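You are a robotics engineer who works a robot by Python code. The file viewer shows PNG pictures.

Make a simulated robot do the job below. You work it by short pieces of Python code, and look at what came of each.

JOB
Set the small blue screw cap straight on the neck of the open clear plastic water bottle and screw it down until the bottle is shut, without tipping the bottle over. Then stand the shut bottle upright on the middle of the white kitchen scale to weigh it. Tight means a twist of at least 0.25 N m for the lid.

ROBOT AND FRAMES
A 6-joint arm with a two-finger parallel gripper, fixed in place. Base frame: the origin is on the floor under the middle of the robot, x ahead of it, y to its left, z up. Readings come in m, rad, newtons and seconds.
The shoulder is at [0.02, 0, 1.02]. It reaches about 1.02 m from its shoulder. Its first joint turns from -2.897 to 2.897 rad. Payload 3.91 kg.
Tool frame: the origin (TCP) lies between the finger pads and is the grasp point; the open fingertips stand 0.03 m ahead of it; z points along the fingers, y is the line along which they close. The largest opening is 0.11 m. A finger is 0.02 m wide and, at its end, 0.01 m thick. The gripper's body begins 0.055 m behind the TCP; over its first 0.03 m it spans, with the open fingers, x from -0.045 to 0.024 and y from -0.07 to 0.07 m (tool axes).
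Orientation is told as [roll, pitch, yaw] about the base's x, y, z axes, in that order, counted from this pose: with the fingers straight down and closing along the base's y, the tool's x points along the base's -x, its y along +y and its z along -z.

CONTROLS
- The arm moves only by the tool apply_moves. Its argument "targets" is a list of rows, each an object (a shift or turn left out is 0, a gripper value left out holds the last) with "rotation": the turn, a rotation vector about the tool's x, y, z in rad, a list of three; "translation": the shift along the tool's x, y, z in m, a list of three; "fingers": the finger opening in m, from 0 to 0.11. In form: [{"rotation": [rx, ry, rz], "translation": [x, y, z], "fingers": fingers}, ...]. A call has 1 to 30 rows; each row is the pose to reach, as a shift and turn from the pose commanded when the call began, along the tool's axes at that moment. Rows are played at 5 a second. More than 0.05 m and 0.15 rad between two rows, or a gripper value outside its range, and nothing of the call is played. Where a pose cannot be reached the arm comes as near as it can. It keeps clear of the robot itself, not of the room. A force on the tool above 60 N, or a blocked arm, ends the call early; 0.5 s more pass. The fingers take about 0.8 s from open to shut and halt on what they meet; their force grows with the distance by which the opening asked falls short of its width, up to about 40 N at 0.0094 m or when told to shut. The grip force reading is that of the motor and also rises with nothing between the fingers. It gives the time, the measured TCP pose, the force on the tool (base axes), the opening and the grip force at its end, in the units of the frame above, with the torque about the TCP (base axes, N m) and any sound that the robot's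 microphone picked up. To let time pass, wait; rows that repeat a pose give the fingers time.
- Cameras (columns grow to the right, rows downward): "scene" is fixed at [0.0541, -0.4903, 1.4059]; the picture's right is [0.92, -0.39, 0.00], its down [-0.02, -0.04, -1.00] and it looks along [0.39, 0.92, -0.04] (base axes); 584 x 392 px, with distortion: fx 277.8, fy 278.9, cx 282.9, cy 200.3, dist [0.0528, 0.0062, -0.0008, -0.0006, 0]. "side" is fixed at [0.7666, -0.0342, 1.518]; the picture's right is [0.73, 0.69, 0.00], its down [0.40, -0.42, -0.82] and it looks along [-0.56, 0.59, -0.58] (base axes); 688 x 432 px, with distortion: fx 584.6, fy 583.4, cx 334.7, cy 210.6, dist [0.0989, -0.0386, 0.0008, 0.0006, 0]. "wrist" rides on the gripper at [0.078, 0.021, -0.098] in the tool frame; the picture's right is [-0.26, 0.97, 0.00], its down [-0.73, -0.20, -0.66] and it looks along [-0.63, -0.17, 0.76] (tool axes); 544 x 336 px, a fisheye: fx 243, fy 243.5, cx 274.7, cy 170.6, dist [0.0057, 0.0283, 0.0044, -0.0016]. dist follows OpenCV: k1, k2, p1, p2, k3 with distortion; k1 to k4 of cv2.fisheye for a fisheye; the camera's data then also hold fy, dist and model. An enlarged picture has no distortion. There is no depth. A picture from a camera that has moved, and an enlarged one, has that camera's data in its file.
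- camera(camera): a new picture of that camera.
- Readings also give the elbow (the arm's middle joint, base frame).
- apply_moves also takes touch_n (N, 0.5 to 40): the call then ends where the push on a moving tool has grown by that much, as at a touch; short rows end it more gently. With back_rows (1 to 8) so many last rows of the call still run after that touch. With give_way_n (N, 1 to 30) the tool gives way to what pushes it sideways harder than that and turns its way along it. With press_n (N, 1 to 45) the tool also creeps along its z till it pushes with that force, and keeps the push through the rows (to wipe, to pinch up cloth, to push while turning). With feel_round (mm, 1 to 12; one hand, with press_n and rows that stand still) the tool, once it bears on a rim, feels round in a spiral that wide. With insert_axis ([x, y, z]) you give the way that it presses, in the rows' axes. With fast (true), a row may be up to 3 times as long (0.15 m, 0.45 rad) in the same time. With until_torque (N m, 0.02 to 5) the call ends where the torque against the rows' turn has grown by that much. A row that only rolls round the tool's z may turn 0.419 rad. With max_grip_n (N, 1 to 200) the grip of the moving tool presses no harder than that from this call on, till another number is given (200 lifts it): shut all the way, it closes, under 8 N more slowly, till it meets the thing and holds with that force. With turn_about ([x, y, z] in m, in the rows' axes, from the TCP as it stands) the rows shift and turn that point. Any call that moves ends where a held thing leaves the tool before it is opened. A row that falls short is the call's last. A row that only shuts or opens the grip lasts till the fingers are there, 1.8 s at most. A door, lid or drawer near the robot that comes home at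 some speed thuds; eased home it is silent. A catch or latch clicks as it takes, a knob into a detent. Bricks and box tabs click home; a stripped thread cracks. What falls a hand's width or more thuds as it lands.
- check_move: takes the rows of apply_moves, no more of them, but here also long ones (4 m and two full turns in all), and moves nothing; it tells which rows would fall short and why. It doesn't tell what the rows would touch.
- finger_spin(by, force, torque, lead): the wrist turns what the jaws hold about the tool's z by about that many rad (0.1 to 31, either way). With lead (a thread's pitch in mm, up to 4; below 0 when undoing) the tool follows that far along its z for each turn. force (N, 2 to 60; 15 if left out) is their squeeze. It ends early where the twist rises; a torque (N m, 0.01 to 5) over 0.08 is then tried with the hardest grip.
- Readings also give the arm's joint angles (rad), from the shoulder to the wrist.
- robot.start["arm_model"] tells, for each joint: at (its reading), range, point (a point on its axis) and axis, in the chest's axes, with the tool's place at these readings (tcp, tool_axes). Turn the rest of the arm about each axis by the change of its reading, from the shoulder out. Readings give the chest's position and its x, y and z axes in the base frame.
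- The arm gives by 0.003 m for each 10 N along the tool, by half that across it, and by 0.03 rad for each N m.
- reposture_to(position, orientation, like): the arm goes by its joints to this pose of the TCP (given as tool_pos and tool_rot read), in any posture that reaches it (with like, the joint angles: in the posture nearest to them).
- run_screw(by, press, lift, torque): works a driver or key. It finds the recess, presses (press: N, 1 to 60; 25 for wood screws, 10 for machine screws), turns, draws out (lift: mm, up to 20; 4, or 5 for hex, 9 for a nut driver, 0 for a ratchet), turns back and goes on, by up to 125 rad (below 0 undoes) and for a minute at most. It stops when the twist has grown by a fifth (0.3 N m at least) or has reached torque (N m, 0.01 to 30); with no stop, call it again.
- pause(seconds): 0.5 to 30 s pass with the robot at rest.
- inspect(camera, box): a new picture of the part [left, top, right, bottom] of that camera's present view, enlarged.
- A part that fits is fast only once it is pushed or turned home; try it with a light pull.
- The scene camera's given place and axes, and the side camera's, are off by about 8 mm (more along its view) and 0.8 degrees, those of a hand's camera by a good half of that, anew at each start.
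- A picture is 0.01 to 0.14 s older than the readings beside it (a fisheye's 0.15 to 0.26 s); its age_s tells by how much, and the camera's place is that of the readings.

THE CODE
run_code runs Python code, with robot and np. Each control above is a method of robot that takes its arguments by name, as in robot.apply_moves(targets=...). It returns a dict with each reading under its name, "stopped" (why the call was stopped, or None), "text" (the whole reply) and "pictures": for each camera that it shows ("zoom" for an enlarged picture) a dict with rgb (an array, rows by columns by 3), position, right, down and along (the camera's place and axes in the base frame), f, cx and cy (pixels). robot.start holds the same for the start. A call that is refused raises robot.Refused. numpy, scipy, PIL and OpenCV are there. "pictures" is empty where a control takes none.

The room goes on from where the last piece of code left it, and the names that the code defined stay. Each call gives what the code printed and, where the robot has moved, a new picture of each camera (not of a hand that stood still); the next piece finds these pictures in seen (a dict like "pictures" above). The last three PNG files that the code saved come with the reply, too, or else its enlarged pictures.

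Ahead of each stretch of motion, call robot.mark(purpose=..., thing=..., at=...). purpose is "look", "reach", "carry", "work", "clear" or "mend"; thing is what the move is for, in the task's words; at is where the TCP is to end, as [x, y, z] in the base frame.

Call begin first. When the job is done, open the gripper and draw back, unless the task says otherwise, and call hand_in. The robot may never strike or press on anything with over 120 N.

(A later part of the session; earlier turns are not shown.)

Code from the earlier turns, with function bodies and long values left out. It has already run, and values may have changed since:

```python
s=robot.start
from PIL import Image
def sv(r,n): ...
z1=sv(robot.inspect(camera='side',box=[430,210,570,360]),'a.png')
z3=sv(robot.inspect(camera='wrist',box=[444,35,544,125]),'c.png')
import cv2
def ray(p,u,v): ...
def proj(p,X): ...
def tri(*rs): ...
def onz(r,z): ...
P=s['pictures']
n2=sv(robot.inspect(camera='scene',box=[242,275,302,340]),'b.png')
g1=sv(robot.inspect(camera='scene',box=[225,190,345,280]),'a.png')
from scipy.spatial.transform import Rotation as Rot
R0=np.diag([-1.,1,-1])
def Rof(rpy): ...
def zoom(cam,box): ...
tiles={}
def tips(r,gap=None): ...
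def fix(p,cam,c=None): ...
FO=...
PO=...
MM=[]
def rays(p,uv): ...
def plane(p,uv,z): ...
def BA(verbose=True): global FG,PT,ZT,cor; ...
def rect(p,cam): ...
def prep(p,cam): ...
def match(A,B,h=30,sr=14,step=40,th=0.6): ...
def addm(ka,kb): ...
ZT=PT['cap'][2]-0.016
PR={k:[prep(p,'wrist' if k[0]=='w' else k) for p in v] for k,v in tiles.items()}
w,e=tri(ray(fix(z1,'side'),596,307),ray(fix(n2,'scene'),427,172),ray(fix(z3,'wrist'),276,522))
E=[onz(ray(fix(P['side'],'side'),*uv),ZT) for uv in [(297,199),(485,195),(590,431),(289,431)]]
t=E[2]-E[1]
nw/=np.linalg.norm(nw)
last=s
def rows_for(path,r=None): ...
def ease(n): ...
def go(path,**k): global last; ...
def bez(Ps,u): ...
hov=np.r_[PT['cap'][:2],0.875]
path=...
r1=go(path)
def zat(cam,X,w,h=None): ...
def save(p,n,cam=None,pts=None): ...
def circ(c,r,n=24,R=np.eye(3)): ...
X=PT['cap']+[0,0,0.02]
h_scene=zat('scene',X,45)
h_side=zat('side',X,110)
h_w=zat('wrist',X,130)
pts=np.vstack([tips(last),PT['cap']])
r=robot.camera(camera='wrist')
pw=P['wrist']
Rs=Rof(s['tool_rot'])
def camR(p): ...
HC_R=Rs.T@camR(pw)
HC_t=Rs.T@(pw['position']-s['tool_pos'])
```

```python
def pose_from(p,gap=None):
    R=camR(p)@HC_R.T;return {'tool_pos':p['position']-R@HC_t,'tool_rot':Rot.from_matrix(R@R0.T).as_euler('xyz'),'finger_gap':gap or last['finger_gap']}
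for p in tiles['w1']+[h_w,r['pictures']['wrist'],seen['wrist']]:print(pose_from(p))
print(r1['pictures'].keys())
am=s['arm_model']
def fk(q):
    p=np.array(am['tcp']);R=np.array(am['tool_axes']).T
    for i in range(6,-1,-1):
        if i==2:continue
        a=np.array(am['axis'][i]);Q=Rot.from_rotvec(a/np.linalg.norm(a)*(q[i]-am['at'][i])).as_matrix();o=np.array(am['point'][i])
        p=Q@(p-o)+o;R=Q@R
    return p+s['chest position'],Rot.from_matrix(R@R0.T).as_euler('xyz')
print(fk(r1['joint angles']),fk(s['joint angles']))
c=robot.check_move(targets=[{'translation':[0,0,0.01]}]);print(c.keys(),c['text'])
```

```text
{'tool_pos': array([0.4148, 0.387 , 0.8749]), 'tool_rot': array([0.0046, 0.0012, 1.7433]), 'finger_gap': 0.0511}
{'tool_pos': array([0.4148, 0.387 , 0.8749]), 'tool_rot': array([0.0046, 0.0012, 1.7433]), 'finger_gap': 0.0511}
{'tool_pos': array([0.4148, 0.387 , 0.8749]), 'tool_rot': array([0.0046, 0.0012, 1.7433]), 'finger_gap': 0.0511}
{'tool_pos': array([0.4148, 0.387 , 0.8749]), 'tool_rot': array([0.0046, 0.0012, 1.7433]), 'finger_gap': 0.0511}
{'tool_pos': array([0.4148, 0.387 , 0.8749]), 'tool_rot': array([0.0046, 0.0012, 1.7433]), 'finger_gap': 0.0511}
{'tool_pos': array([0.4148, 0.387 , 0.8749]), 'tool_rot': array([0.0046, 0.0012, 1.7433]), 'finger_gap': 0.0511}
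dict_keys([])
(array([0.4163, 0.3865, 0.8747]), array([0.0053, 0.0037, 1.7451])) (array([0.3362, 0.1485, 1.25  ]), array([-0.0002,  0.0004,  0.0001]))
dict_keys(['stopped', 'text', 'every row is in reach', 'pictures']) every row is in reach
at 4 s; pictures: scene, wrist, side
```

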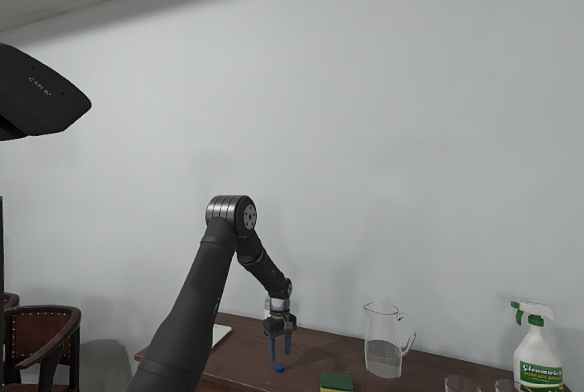

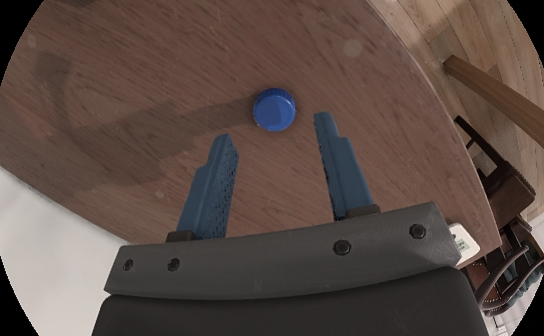

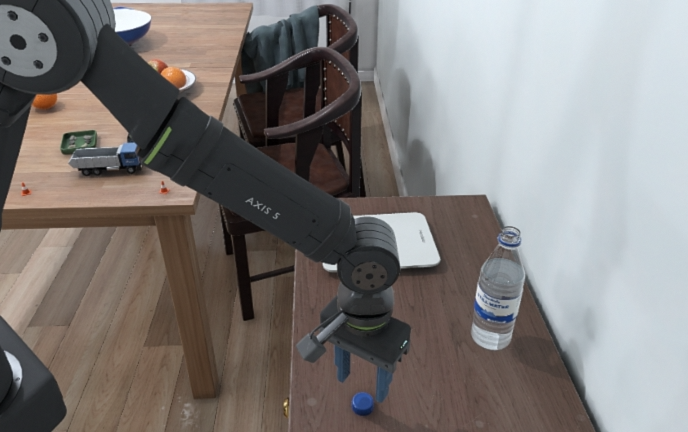

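```python
HC_t=np.array([0.0782,0.021,-0.0977]);HC_R=Rof([0,0,0]).T@camR(pw)
s0=pose_from(pw,0.1101);s1=pose_from(h_w);print(s0,s1)
FO=[(c,p,s0,a,b,uv) for c,p,_,a,b,uv in FO[:10]]
FO+=[('scene',h_scene,s1,-1,-1,(360,110)),('scene',h_scene,s1,-1,1,(400,143)),('scene',h_scene,s1,1,1,(232,206)),
('side',h_side,s1,-1,1,(421,271)),('side',h_side,s1,1,-1,(263,108)),('side',h_side,s1,1,1,(217,164)),
('wrist',h_w,s1,-1,-1,(147,389)),('wrist',h_w,s1,-1,1,(104,296)),('wrist',h_w,s1,1,1,(437,218))]
PO['cap'].append(('wrist',h_w,(283,218)))
PR['w1']=[prep(p,'wrist') for p in tiles['w1']]
addm('w1','side');addm('w1','scene');addm('w1','w0')
BA()
```

```text
{'tool_pos': array([0.3361, 0.1481, 1.2498]), 'tool_rot': array([0., 0., 0.]), 'finger_gap': 0.1101} {'tool_pos': array([0.4169, 0.3873, 0.8744]), 'tool_rot': array([0.0036, 0.0023, 1.7423]), 'finger_gap': 0.0511}
w1 w0 12 [4.5053 5.5966] [0.7861 0.5544]
w1 w0 3 [0.8051 5.3737] [0.5383 0.5736]
w1 w0 3 [-0.2022  5.6974] [0.4292 0.4286]
[[ 0.0012 -0.0022 -0.0056  0.0146  0.007   0.0036]
 [-0.0024 -0.0003  0.0092  0.0115  0.002   0.0075]
 [ 0.0008 -0.0027  0.0003 -0.0078 -0.0034 -0.0025]] 
ZT 0.7997633219753177 FG [-0.0003  0.0008 -0.0001] {'cap': array([0.4166, 0.3889, 0.8119]), 'neck': array([0.4793, 0.6322, 1.0126])}
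finger res mm [ 0.2 -0.1  0.2  0.  -0.1  0.1 -0.2  0.1  0.1  0.4  0.   0.2 -0.1 -0.3
 -0.1 -0.  -0.2 -0.3 -0.3 -0.4 -0.2 -0.9 -0.2 -0.5 -0.4 -0.3  0.   0.
  0.1 -0.3  0.1  0.  -0.2 -0.1 -0.1 -0.2 -0.2 -0. ]
pt res [ 0.  -0.  -0.2  0.1 -0.3  0.2  0.   0.5  0.  -0.3 -0.2  0.3 -0.   0.4]
plane rms [(30, 0.14), (10, 0.2), (88, 0.05), (60, 0.07), (46, 0.09), (98, 0.23), (45, 0.23), (38, 0.09), (79, 0.1), (19, 0.08), (75, 0.1), (92, 0.08), (121, 0.1), (13, 0.05), (178, 0.18), (129, 0.19), (5, 0.08), (80, 0.09), (81, 0.08), (23, 0.08), (70, 0.06), (50, 0.1), (76, 0.07), (35, 0.09), (12, 0.2), (3, 0.07), (3, 0.43)]
at 4 s; pictures: none, as the robot has not moved
```

```python
PR={k:[prep(p,'wrist' if k[0]=='w' else k) for p in v] for k,v in tiles.items()}
MM.clear()
import io,contextlib
with contextlib.redirect_stdout(io.StringIO()):
    addm('w0','side');addm('w0','scene');addm('side','scene')
addm('w1','side');addm('w1','scene');addm('w1','w0')
BA()
C=PT['cap'];pts=np.vstack([circ(C,0.0145),circ(np.r_[C[:2],ZT],0.0155),tips(s1)])
for p,n,c in((h_scene,'a.png','scene'),(h_side,'b.png','side'),(h_w,'c.png','wrist')):save(p,n,c,pts)
```

```text
w1 side 10 [-0.0845 -0.1197] [0.0585 0.1382]
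w1 side 13 [-0.5072  0.2596] [0.0962 0.1087]
w1 side 3 [-0.5687  0.4002] [0.0376 0.0731]
w1 scene 16 [-0.069  0.415] [0.0695 0.1728]
w1 scene 10 [-0.0957 -0.2221] [0.0978 0.173 ]
w1 scene 8 [-0.1398 -0.2263] [0.1053 0.1747]
w1 scene 12 [-0.4929  0.3695] [0.0806 0.0951]
w1 scene 13 [-0.5655  0.2744] [0.0755 0.0984]
w1 w0 16 [0.1508 0.411 ] [0.0909 0.1881]
w1 w0 6 [-0.11    0.0054] [0.6546 0.7324]
w1 w0 6 [-0.3602 -0.0355] [0.5995 0.7136]
w1 w0 9 [-0.4652 -0.3994] [0.06   0.1026]
w1 w0 5 [-0.2632  0.3954] [0.0561 0.1113]
w1 w0 13 [-0.4855  0.1891] [0.0642 0.0994]
w1 w0 13 [-0.7696 -0.0185] [0.0898 0.1137]
[[-0.0002 -0.0027 -0.0055  0.0141  0.0087  0.0038]
 [-0.0032  0.0001  0.0095  0.0117  0.0032  0.0089]
 [ 0.0013 -0.0026  0.0003 -0.0074 -0.0049 -0.0019]] 
ZT 0.7997045293725141 FG [-0.0003  0.0008 -0.0001] {'cap': array([0.4166, 0.3888, 0.8119]), 'neck': array([0.4798, 0.6319, 1.0125])}
finger res mm [ 0.4 -0.   0.3  0.1  0.2  0.3 -0.2  0.2  0.   0.3 -0.1  0.2 -0.2 -0.2
 -0.3  0.  -0.5 -0.3 -0.6 -0.5 -0.4 -1.  -0.4 -0.6 -0.5 -0.4  0.1 -0.1
  0.1 -0.4  0.1 -0.  -0.4 -0.1 -0.4 -0.2 -0.5 -0.1]
pt res [-0.  -0.1 -0.3  0.1 -0.3  0.1 -0.2  0.4  0.  -0.4 -0.2  0.4 -0.   0.4]
plane rms [(28, 0.16), (10, 0.25), (82, 0.04), (61, 0.03), (5, 0.13), (47, 0.05), (91, 0.23), (45, 0.23), (46, 0.11), (83, 0.13), (17, 0.06), (76, 0.12), (92, 0.06), (122, 0.06), (13, 0.17), (182, 0.18), (128, 0.19), (6, 0.15), (76, 0.08), (80, 0.05), (23, 0.07), (68, 0.06), (60, 0.07), (3, 0.16), (79, 0.06), (35, 0.09), (10, 0.2), (13, 0.12), (3, 0.22), (16, 0.17), (10, 0.24), (8, 0.21), (12, 0.19), (13, 0.15), (16, 0.31), (6, 0.19), (6, 0.21), (9, 0.28), (5, 0.12), (13, 0.13), (13, 0.28)]
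at 4 s; pictures: a.png, b.png, c.png
```

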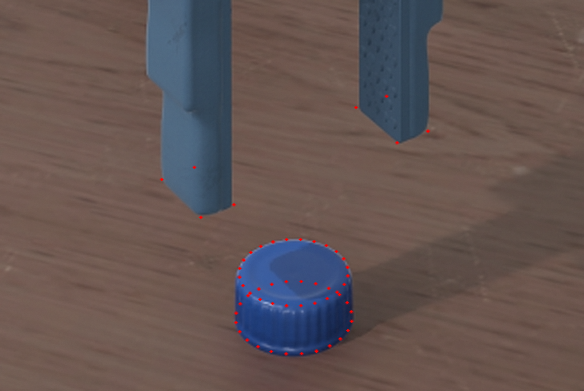

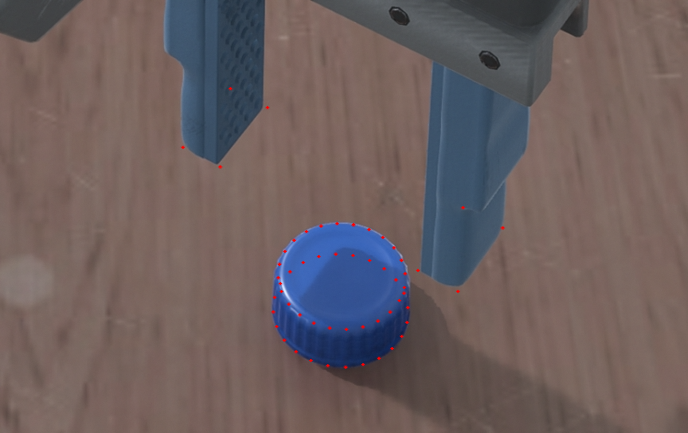

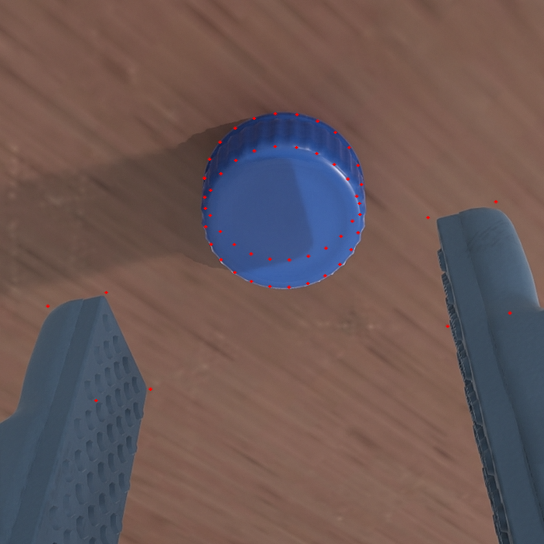

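```python
def now():
    return pose_from(robot.camera(camera='wrist')['pictures']['wrist'])
def go(path,cur,**k):
    global last
    last=robot.apply_moves(targets=rows_for(path,cur),**k);print(last['text']);print('fk',fk(last['joint angles']));return last
def line(cur,p,R,n,f=None):
    Rc=Rof(cur['tool_rot']);rv=Rot.from_matrix(Rc.T@R).as_rotvec()
    return [(cur['tool_pos']*(1-u)+np.array(p)*u,Rc@Rot.from_rotvec(rv*u).as_matrix(),f) for u in ease(n)]
cur=now();G=np.array([0.4166,0.3888,0.8323])
go(line(cur,G,Rof([0,0,1.745]),5),cur)
s2=now();print(s2)
X=PT['cap']
k_scene=zat('scene',X,45);k_side=zat('side',X,100);k_w=zat('wrist',X,130)
pts=np.vstack([circ(C,0.0145),circ(np.r_[C[:2],ZT],0.0155),tips(s2)])
for p,n,c in((k_scene,'a.png','scene'),(k_side,'b.png','side'),(k_w,'c.png','wrist')):save(p,n,c,pts)
```

```text
time: 5.5
tool_pos: [0.4169, 0.3888, 0.8324]
tool_rot: [0.002, -0.004, 1.753]
contact_force: [-0.5, -0.1, -0.7]
moment: [-0.01, -0.01, 0.03]
finger_gap: 0.0511
grasp_force: 0.2
joint angles: [-0.775, 0.806, 0.0, 1.513, 0.003, 0.819, -0.981]
elbow: [0.2221, 0.2001, 1.3294]
joints allow a turn about the tool's z of: [3.84, -1.92]
chest position: [-0.0006, -0.0006, 1.0202]
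chest axes: [[1.0, 0.0, 0.0], [0.0, 1.0, 0.0], [0.0, 0.0, 1.0]]
fk (array([0.4161, 0.3885, 0.8335]), array([-0.0017, -0.0037,  1.754 ]))
{'tool_pos': array([0.4164, 0.3887, 0.8322]), 'tool_rot': array([ 0.0011, -0.0055,  1.7509]), 'finger_gap': 0.0511}
at 6 s; pictures: scene, wrist, side, a.png, b.png, c.png
```

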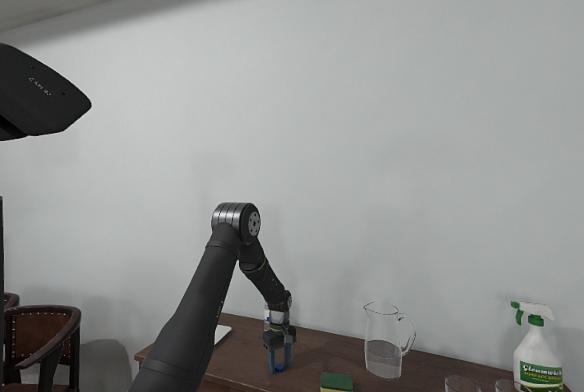

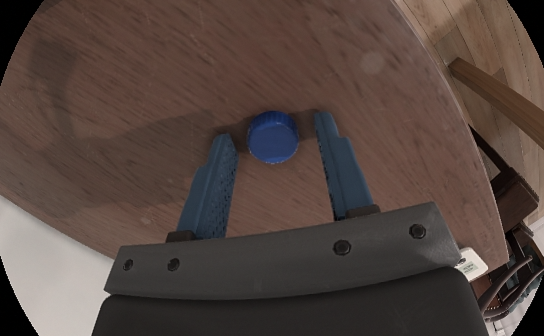

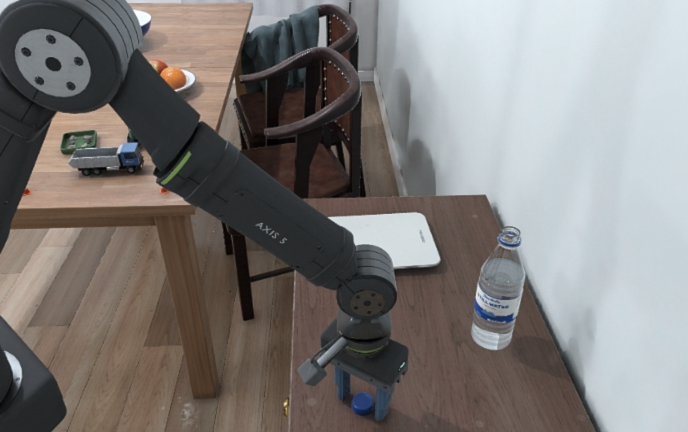

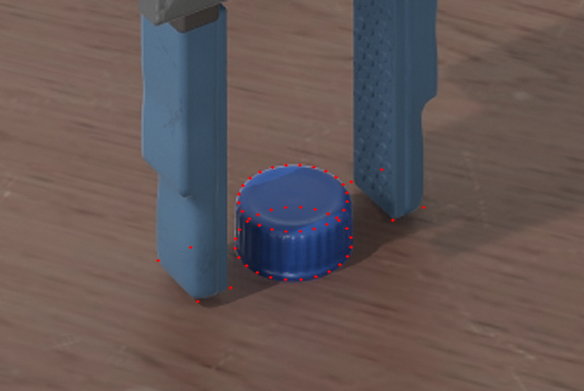

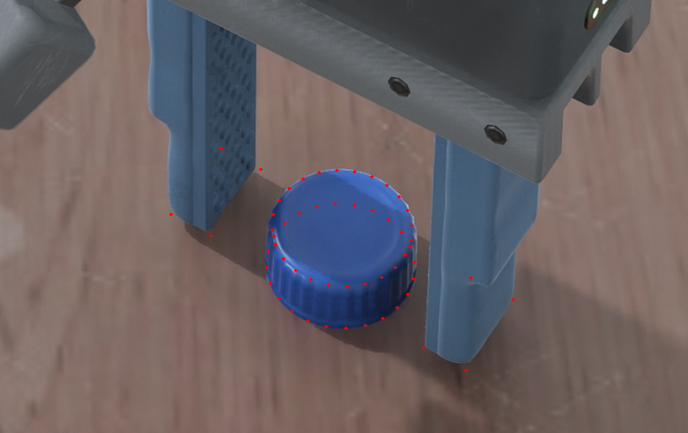

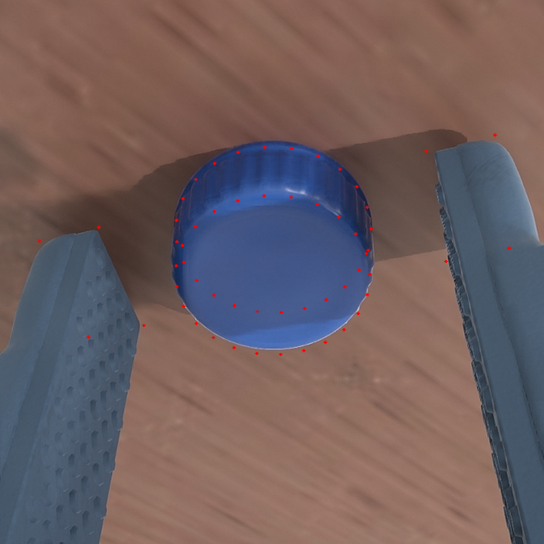

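```python
last=robot.apply_moves(targets=[{'fingers':0.0}]);print(last['text'],fk(last['joint angles']))
s3=now();print(s3)
k3_scene=zat('scene',X,45);k3_side=zat('side',X,100);k3_w=zat('wrist',X,100)
pts=np.vstack([circ(C,0.0145),circ(np.r_[C[:2],ZT],0.0155),tips(s3)])
for p,n,c in((k3_scene,'a.png','scene'),(k3_side,'b.png','side'),(k3_w,'c.png','wrist')):save(p,n,c,pts)
```

```text
time: 6.2
tool_pos: [0.4169, 0.3889, 0.8324]
tool_rot: [0.002, -0.004, 1.753]
contact_force: [-0.1, 0.4, 0.2]
mean force: [0.08, 0.31, -0.36]
moment: [-0.01, 0.01, -0.02]
finger_gap: 0.0305
grasp_force: 40.0
joint angles: [-0.775, 0.806, 0.0, 1.513, 0.003, 0.817, -0.981]
elbow: [0.2221, 0.2001, 1.3294]
joints allow a turn about the tool's z of: [3.84, -1.92]
chest position: [-0.0006, -0.0006, 1.0202]
chest axes: [[1.0, 0.0, 0.0], [0.0, 1.0, 0.0], [0.0, 0.0, 1.0]] (array([0.4164, 0.3888, 0.8335]), array([-0.0034, -0.0049,  1.754 ]))
{'tool_pos': array([0.4165, 0.3887, 0.8322]), 'tool_rot': array([ 0.0007, -0.0056,  1.7509]), 'finger_gap': 0.0305}
at 6 s; pictures: scene, wrist, side, a.png, b.png, c.png
```

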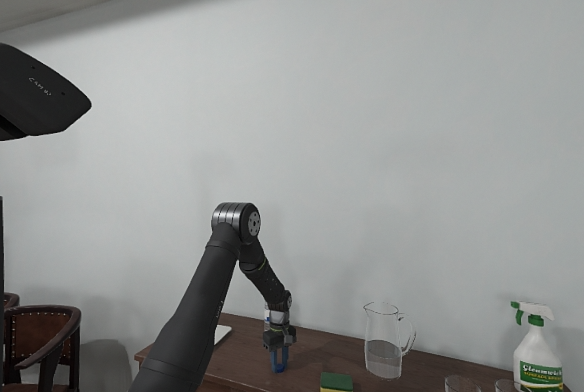

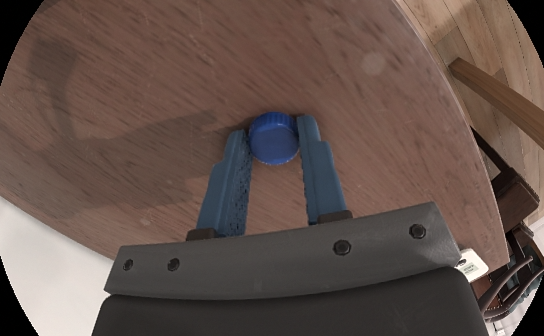

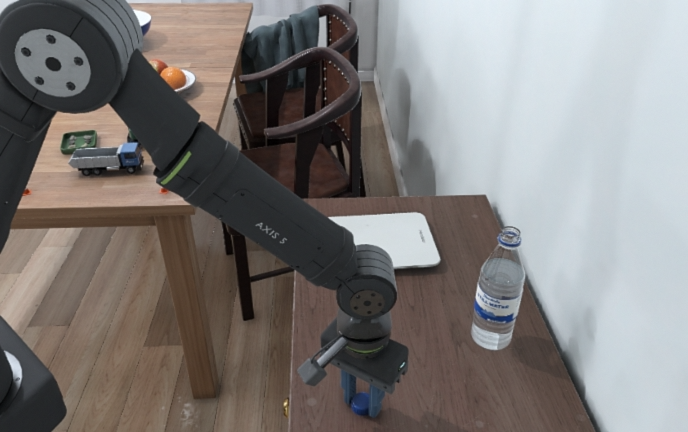

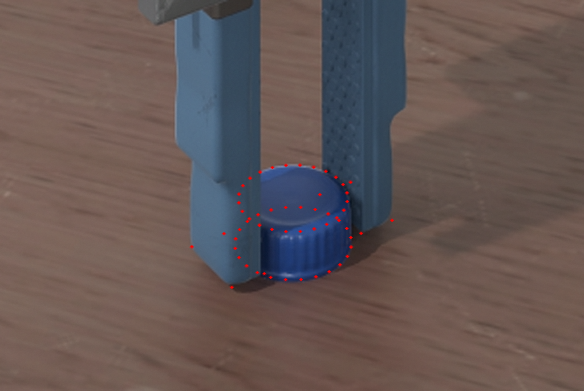

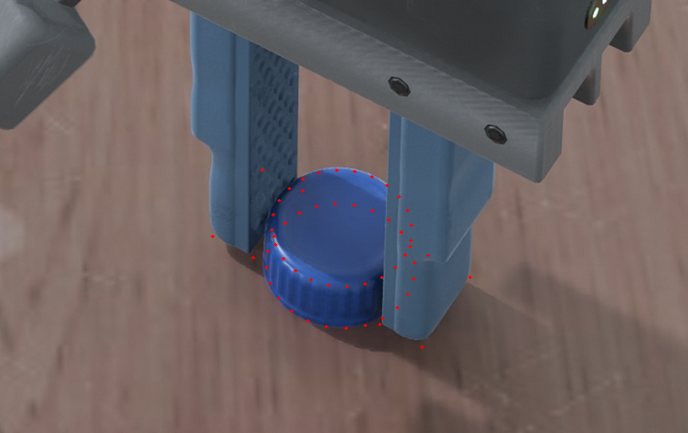

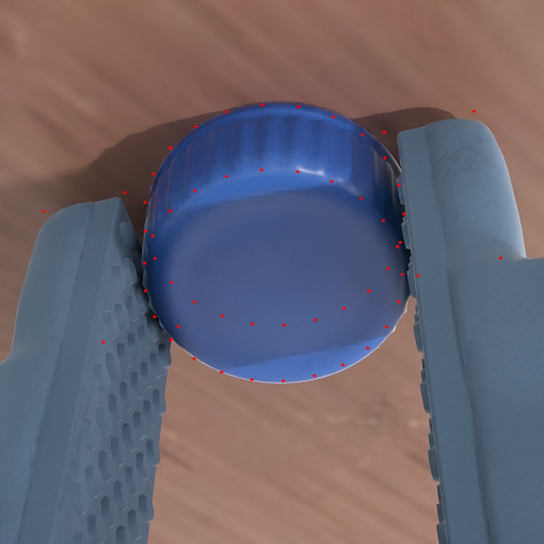

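```python
N=PT['neck'].copy();H=np.r_[N[:2],1.062]
robot.mark(purpose='carry',thing='small blue screw cap',at=[float(N[0]),float(N[1]),1.04])
cur=now();p0=cur['tool_pos']
Rc=Rof(cur['tool_rot']);Rt=Rof([0,0,3.5]);rv=Rot.from_matrix(Rc.T@Rt).as_rotvec();print(rv)
path=[(bez([p0,p0+[0,0,0.26],H+[-0.01,-0.04,0.10],H],u),Rc@Rot.from_rotvec(rv*u).as_matrix(),None) for u in ease(19)]
print(np.array([p[0] for p in path]),np.linalg.norm(np.diff([p[0] for p in path],axis=0),axis=1).max())
ck=robot.check_move(targets=rows_for(path,cur))['text'];print(ck)
assert 'every row' in ck
go(path,cur)
s4=now();print(s4)
X=N+[0,0,0.008]
k4_scene=zat('scene',X,45);k4_side=zat('side',X,100);k4_w=zat('wrist',X,100)
cb=s4['tool_pos']+Rof(s4['tool_rot'])@[0,0,0.0335]
pts=np.vstack([circ(N,0.0125),circ(cb,0.0155),tips(s4)])
for p,n,c in((k4_scene,'a.png','scene'),(k4_side,'b.png','side'),(k4_w,'c.png','wrist')):save(p,n,c,pts)
```

```text
[-0.0044  0.0047 -1.7491]
[[0.4165 0.3888 0.8384]
 [0.4166 0.3893 0.8558]
 [0.4172 0.3913 0.8819]
 [0.4184 0.3961 0.914 ]
 [0.4207 0.4048 0.9492]
 [0.4241 0.4179 0.9849]
 [0.4288 0.4356 1.0186]
 [0.4345 0.4574 1.0483]
 [0.441  0.4822 1.0724]
 [0.4479 0.5086 1.0901]
 [0.4547 0.5349 1.1011]
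 [0.4612 0.5595 1.1055]
 [0.4668 0.5811 1.1042]
 [0.4714 0.5989 1.0983]
 [0.4749 0.6124 1.0896]
 [0.4773 0.6218 1.0798]
 [0.4788 0.6278 1.0708]
 [0.4796 0.631  1.0644]
 [0.4798 0.6319 1.062 ]] 0.038349200893439496
every row is in reach
time: 10.6
tool_pos: [0.4783, 0.633, 1.0613]
tool_rot: [0.005, 0.003, -2.787]
contact_force: [0.3, -0.3, -0.5]
moment: [-0.01, -0.01, -0.02]
finger_gap: 0.0305
grasp_force: 40.2
joint angles: [-0.946, 1.257, 0.0, 0.019, -0.007, 1.866, -2.553]
elbow: [0.2509, 0.3173, 1.1786]
joints allow a turn about the tool's z of: [5.411, -0.349]
chest position: [-0.0006, -0.0006, 1.0202]
chest axes: [[1.0, 0.0, 0.0], [0.0, 1.0, 0.0], [0.0, 0.0, 1.0]]
fk (array([0.4777, 0.6325, 1.0609]), array([ 0.0059,  0.0033, -2.7861]))
{'tool_pos': array([0.4778, 0.6328, 1.062 ]), 'tool_rot': array([ 0.0052,  0.0018, -2.7883]), 'finger_gap': 0.0305}
at 11 s; pictures: scene, wrist, side, a.png, b.png, c.png
```

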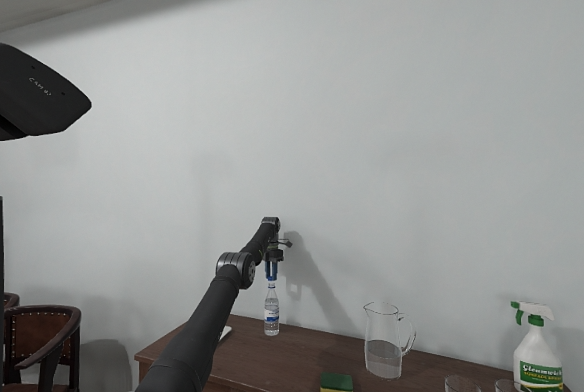

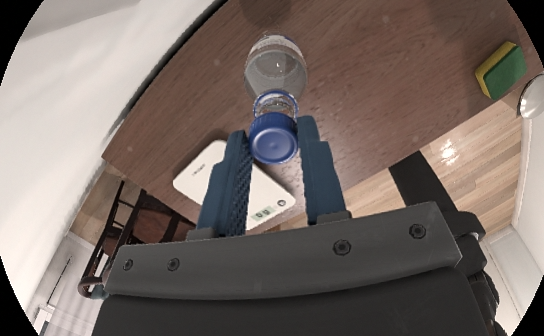

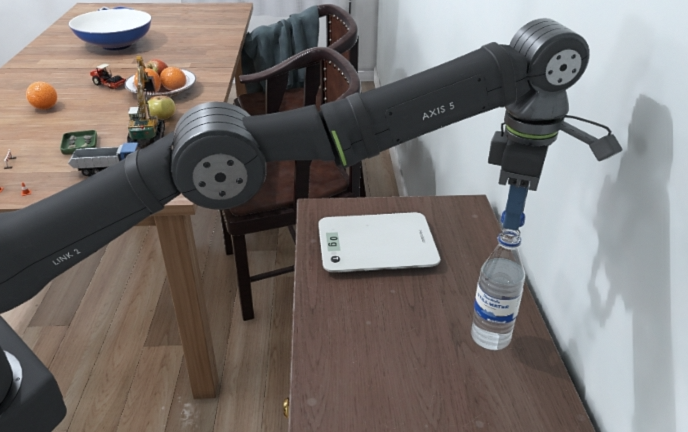

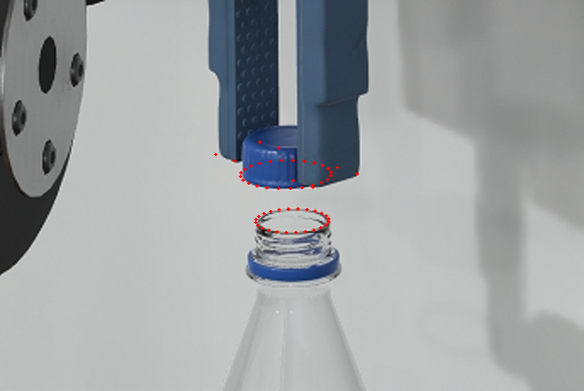

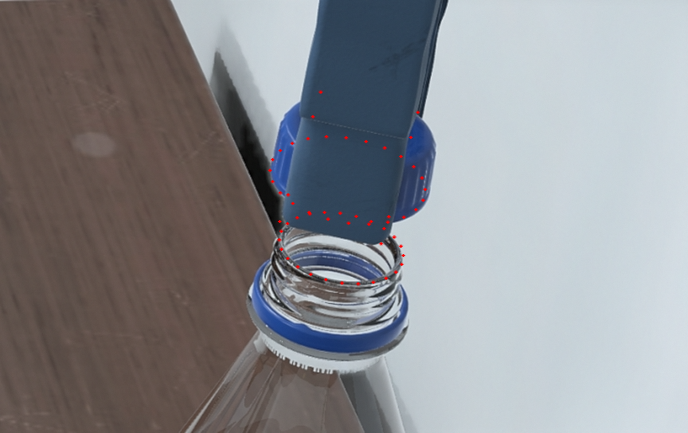

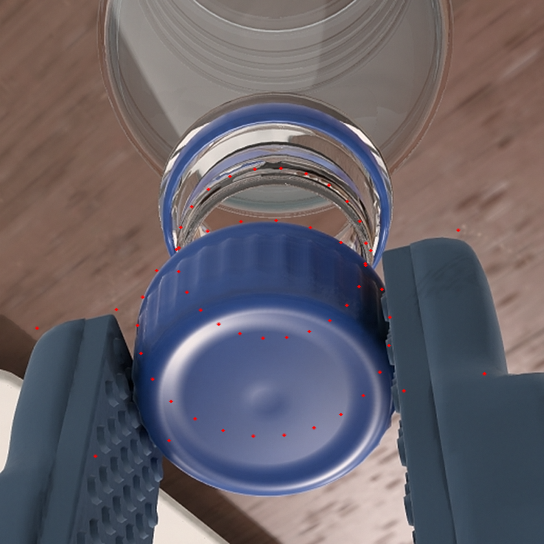

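```python
def big(p,n,cam,pts,c,w,h,k):
    u,v=proj(fix(p,cam),c)[0];x0=int(u-w/2);y0=int(v-h/2)
    im=cv2.resize(p['rgb'][y0:y0+h,x0:x0+w],None,fx=k,fy=k,interpolation=cv2.INTER_CUBIC)
    if pts is not None:
      for a,b in proj(fix(p,cam),pts):
        cv2.circle(im,(int(((a-x0+.5)*k-.5)*16),int(((b-y0+.5)*k-.5)*16)),24,(255,0,0),-1,cv2.LINE_AA,4)
    Image.fromarray(im).save(n);q=fix(p,cam);print(n,x0,y0,'mm/px',1000*((c-q['position'])@q['along'])/p['f']/k)
cb=s4['tool_pos']+Rof(s4['tool_rot'])@[0,0,0.0335]+[0.0008,0.0002,0];print(cb,N)
pts=np.vstack([circ(N,0.0125),circ(N-[0,0,0.0165],0.0152),circ(cb,0.0155),circ(cb+[0,0,0.011],0.0153)])
big(k4_scene,'a.png','scene',pts,N+[0,0,0.006],160,190,5)
big(k4_side,'b.png','side',pts,N+[0,0,0.005],240,300,3)
big(k4_w,'c.png','wrist',pts,N+[0,0,0.01],330,450,2)
```

```text
[0.4787 0.6329 1.0285] [0.4798 0.6319 1.0125]
a.png 211 107 mm/px 0.06829083152124958
b.png 224 77 mm/px 0.06900740145719579
c.png 106 71 mm/px 0.06271796214750336
at 11 s; pictures: a.png, b.png, c.png
```

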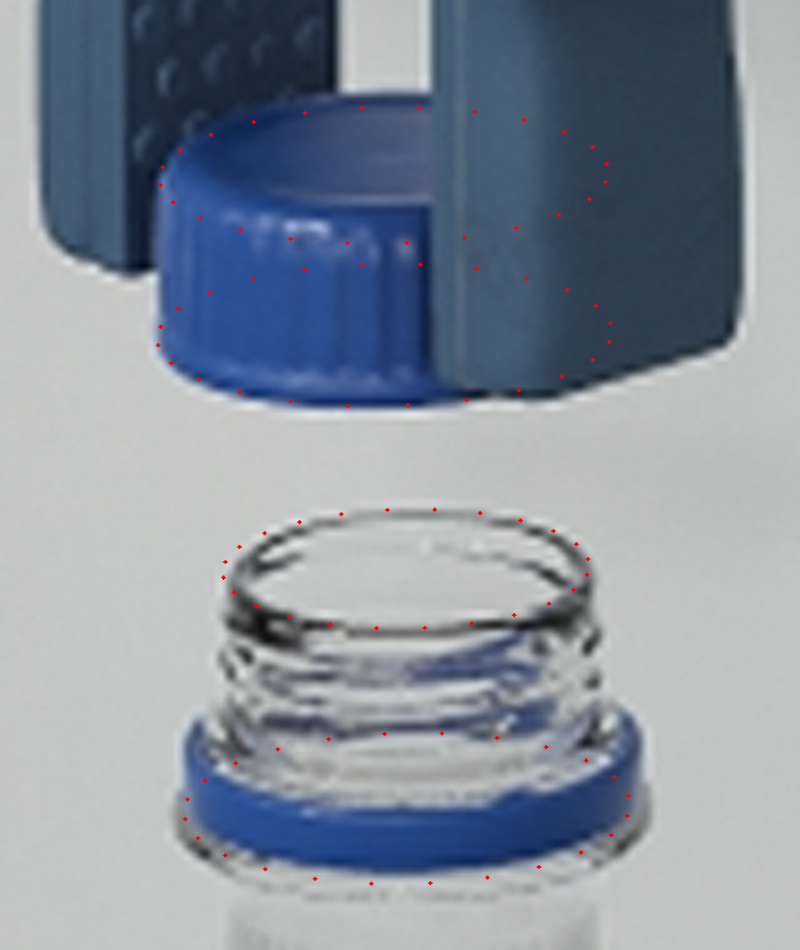

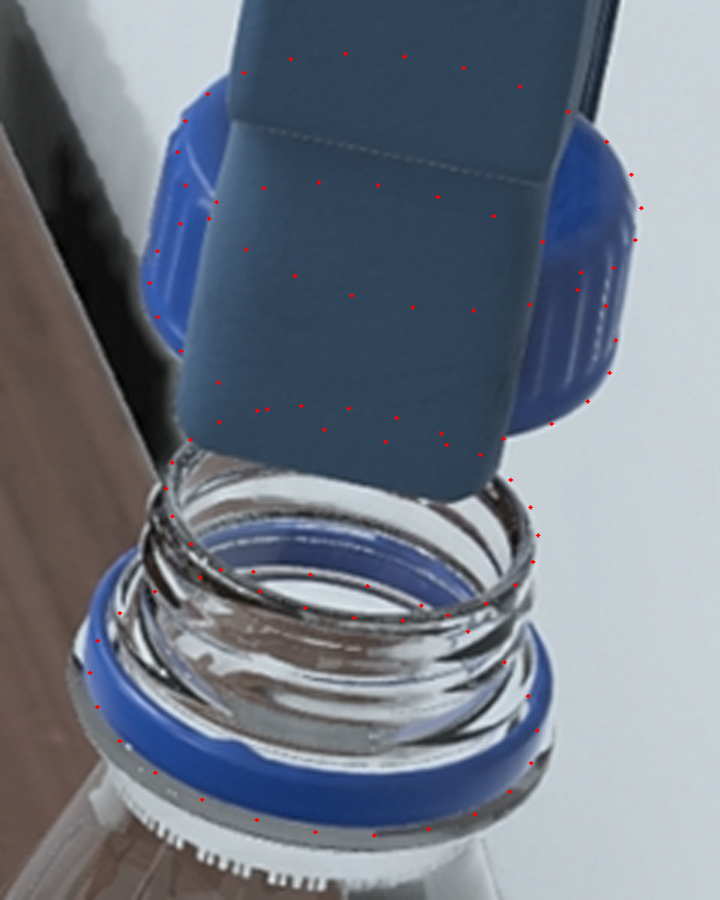

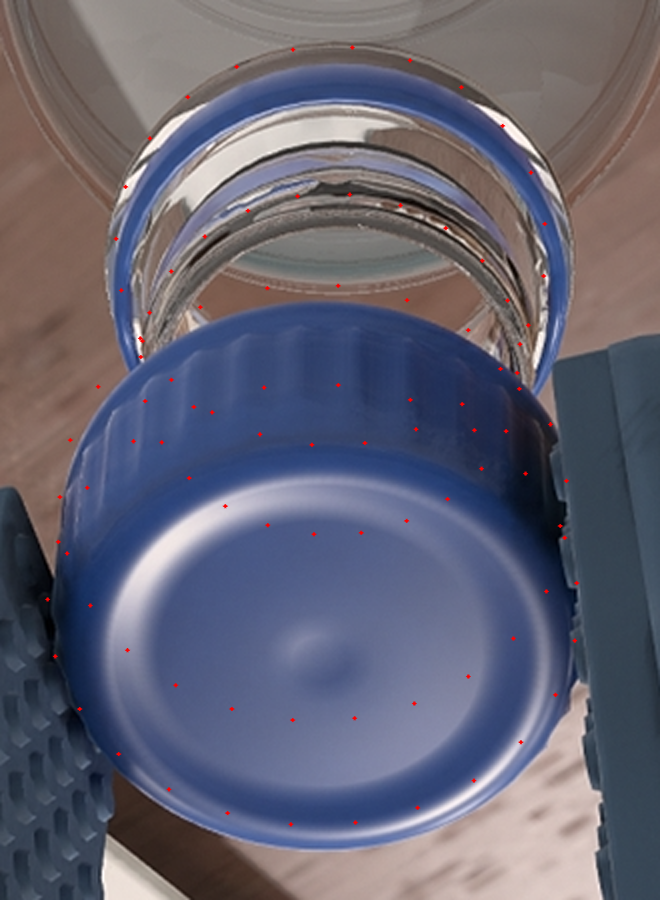

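```python
cur=now();tipc=cur['tool_pos']+Rof(cur['tool_rot'])@[0,0,0.0335]
T=tipc+[0.0013,-0.00155,-0.0135]+np.array([0,0,0.0335])
go(line(cur,T,Rof([0,0,3.5]),4),cur)
s5=now();print(s5)
X=N+[0,0,0.002]
def look3(X):
    return zat('scene',X,45),zat('side',X,100),zat('wrist',X,100)
k5=look3(X)
cb=s5['tool_pos']+Rof(s5['tool_rot'])@[0,0,0.0335]+[0.0008,0.0002,0];print(cb,N)
N=PT['neck']+[0.00005,-0.0008,0]
cb=np.r_[N[:2],cb[2]]
pts=np.vstack([circ(N-[0,0,0.0153],0.0155),circ(cb,0.0155),circ(cb+[0,0,0.011],0.0153)])
def show(k,pts,c):
    big(k[0],'a.png','scene',pts,c,160,150,5);big(k[1],'b.png','side',pts,c,240,250,3);big(k[2],'c.png','wrist',pts,c,340,400,2)
show(k5,pts,N)
```

```text
time: 11.8
tool_pos: [0.4794, 0.6313, 1.0482]
tool_rot: [0.0, -0.004, -2.779]
contact_force: [0.0, 0.1, 0.1]
moment: [0.02, -0.01, 0.01]
finger_gap: 0.0305
grasp_force: 39.9
joint angles: [-0.941, 1.229, 0.0, 0.106, 0.002, 1.808, -2.564]
elbow: [0.2477, 0.3107, 1.1922]
joints allow a turn about the tool's z of: [5.585, -0.349]
chest position: [-0.0005, -0.0006, 1.0202]
chest axes: [[1.0, 0.0, -0.0001], [0.0, 1.0, 0.0], [0.0001, 0.0, 1.0]]
fk (array([0.4793, 0.631 , 1.0485]), array([-0.0008, -0.0023, -2.7776]))
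{'tool_pos': array([0.4795, 0.6309, 1.0466]), 'tool_rot': array([ 0.0012, -0.0052, -2.7819]), 'finger_gap': 0.0305}
[0.4801 0.631  1.0131] [0.4798 0.6319 1.0125]
a.png 212 127 mm/px 0.06708664207943213
b.png 225 99 mm/px 0.0681225370718984
c.png 108 72 mm/px 0.06077676396847543
at 12 s; pictures: scene, wrist, side, a.png, b.png, c.png
```

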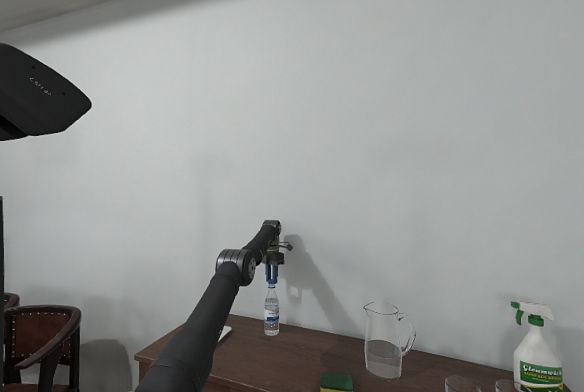

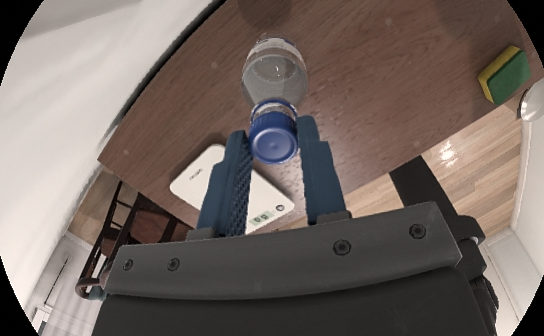

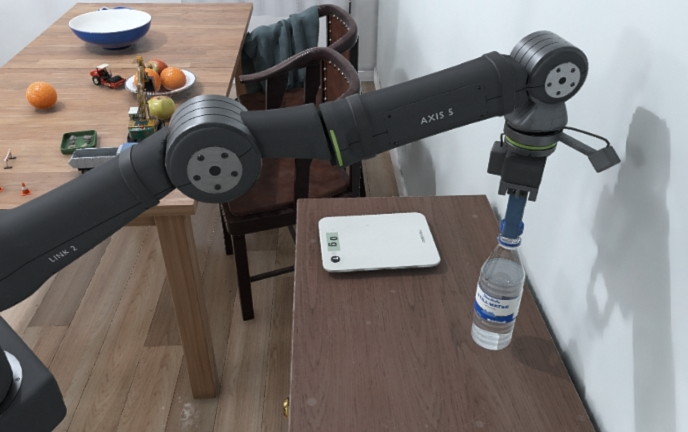

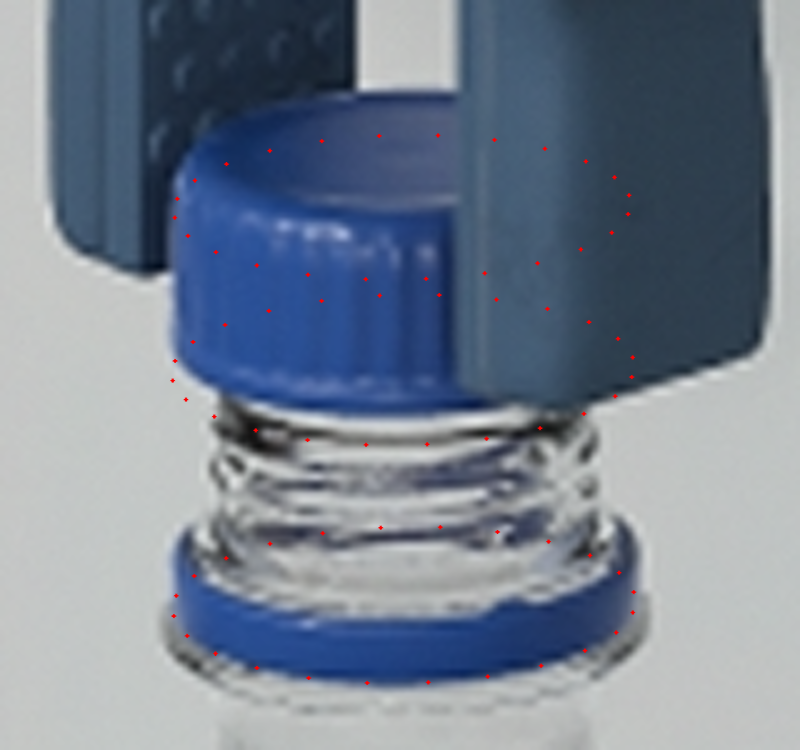

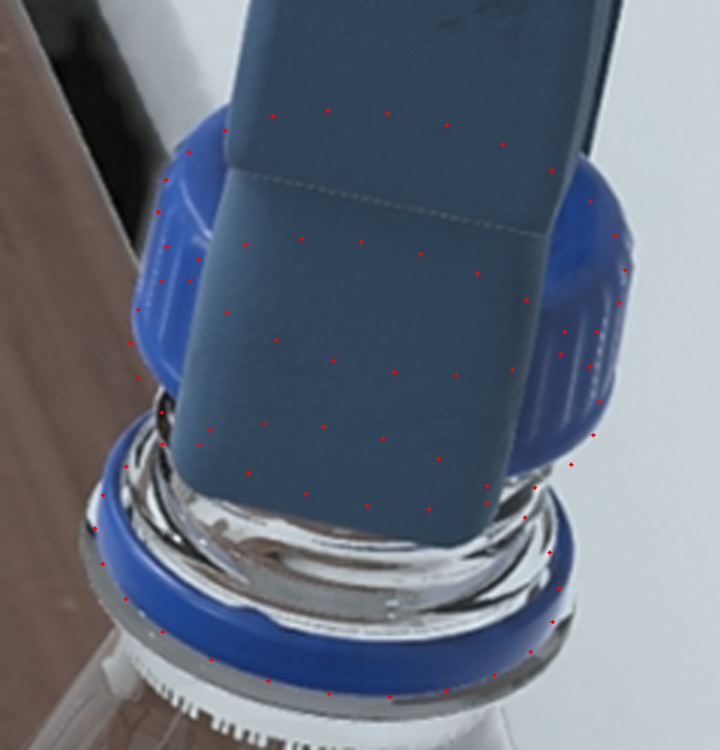

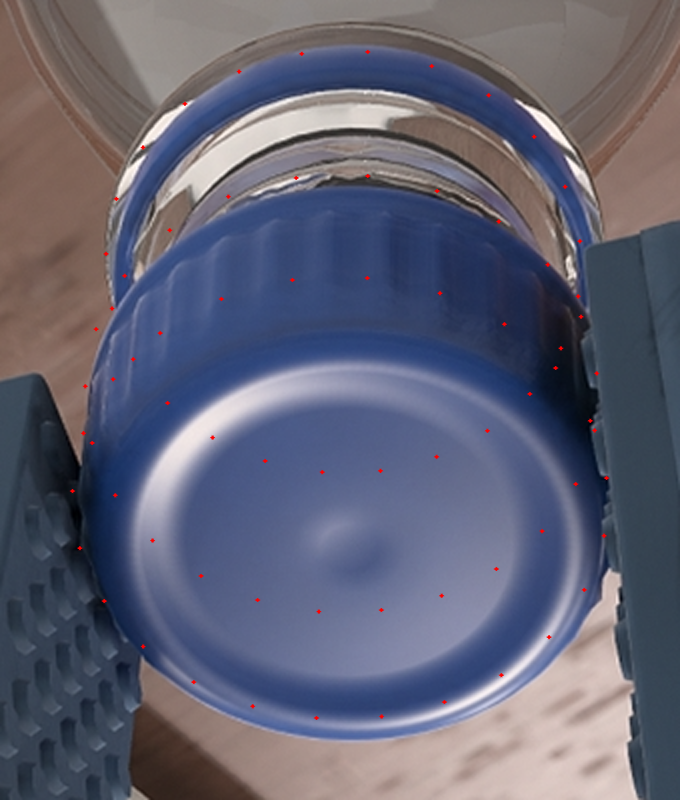

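```python
def now():
    p,e=fk(last['joint angles']);return {'tool_pos':p,'tool_rot':e,'finger_gap':last['finger_gap']}
cur=now();Rc=Rof(cur['tool_rot'])
go([(cur['tool_pos']-[0,0,0.0015*i],Rc,None) for i in range(1,10)],cur,touch_n=3)
s6=now();k6=look3(N)
cb=np.r_[N[:2],s6['tool_pos'][2]-0.0333];print(cb)
pts=np.vstack([circ(N-[0,0,0.0153],0.0155),circ(cb,0.0155),circ(cb+[0,0,0.012],0.015)])
show(k6,pts,N-[0,0,0.002])
```

```text
time: 13.8
tool_pos: [0.4806, 0.6311, 1.0398]
tool_rot: [0.0, -0.004, -2.779]
contact_force: [0.1, -0.5, 0.3]
moment: [-0.01, 0.04, -0.04]
finger_gap: 0.0305
grasp_force: 40.0
joint angles: [-0.941, 1.216, 0.0, 0.154, 0.002, 1.773, -2.564]
elbow: [0.248, 0.3083, 1.1934]
joints allow a turn about the tool's z of: [5.585, -0.349]
chest position: [-0.0006, -0.0006, 1.0202]
chest axes: [[1.0, 0.0, 0.0], [0.0, 1.0, 0.0], [0.0, 0.0, 1.0]]
stopped in row 8: the force on the tool changed by as much as was asked; the commanded pose now lies on the row's line, as far along as the tool got
fk (array([0.4791, 0.6308, 1.0396]), array([-0.0008, -0.0023, -2.7777]))
[0.4799 0.6311 1.0063]
a.png 212 126 mm/px 0.0682639487670409
b.png 223 97 mm/px 0.06938359716603247
c.png 103 74 mm/px 0.05863060772756046
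at 14 s; pictures: scene, wrist, side, a.png, b.png, c.png
```

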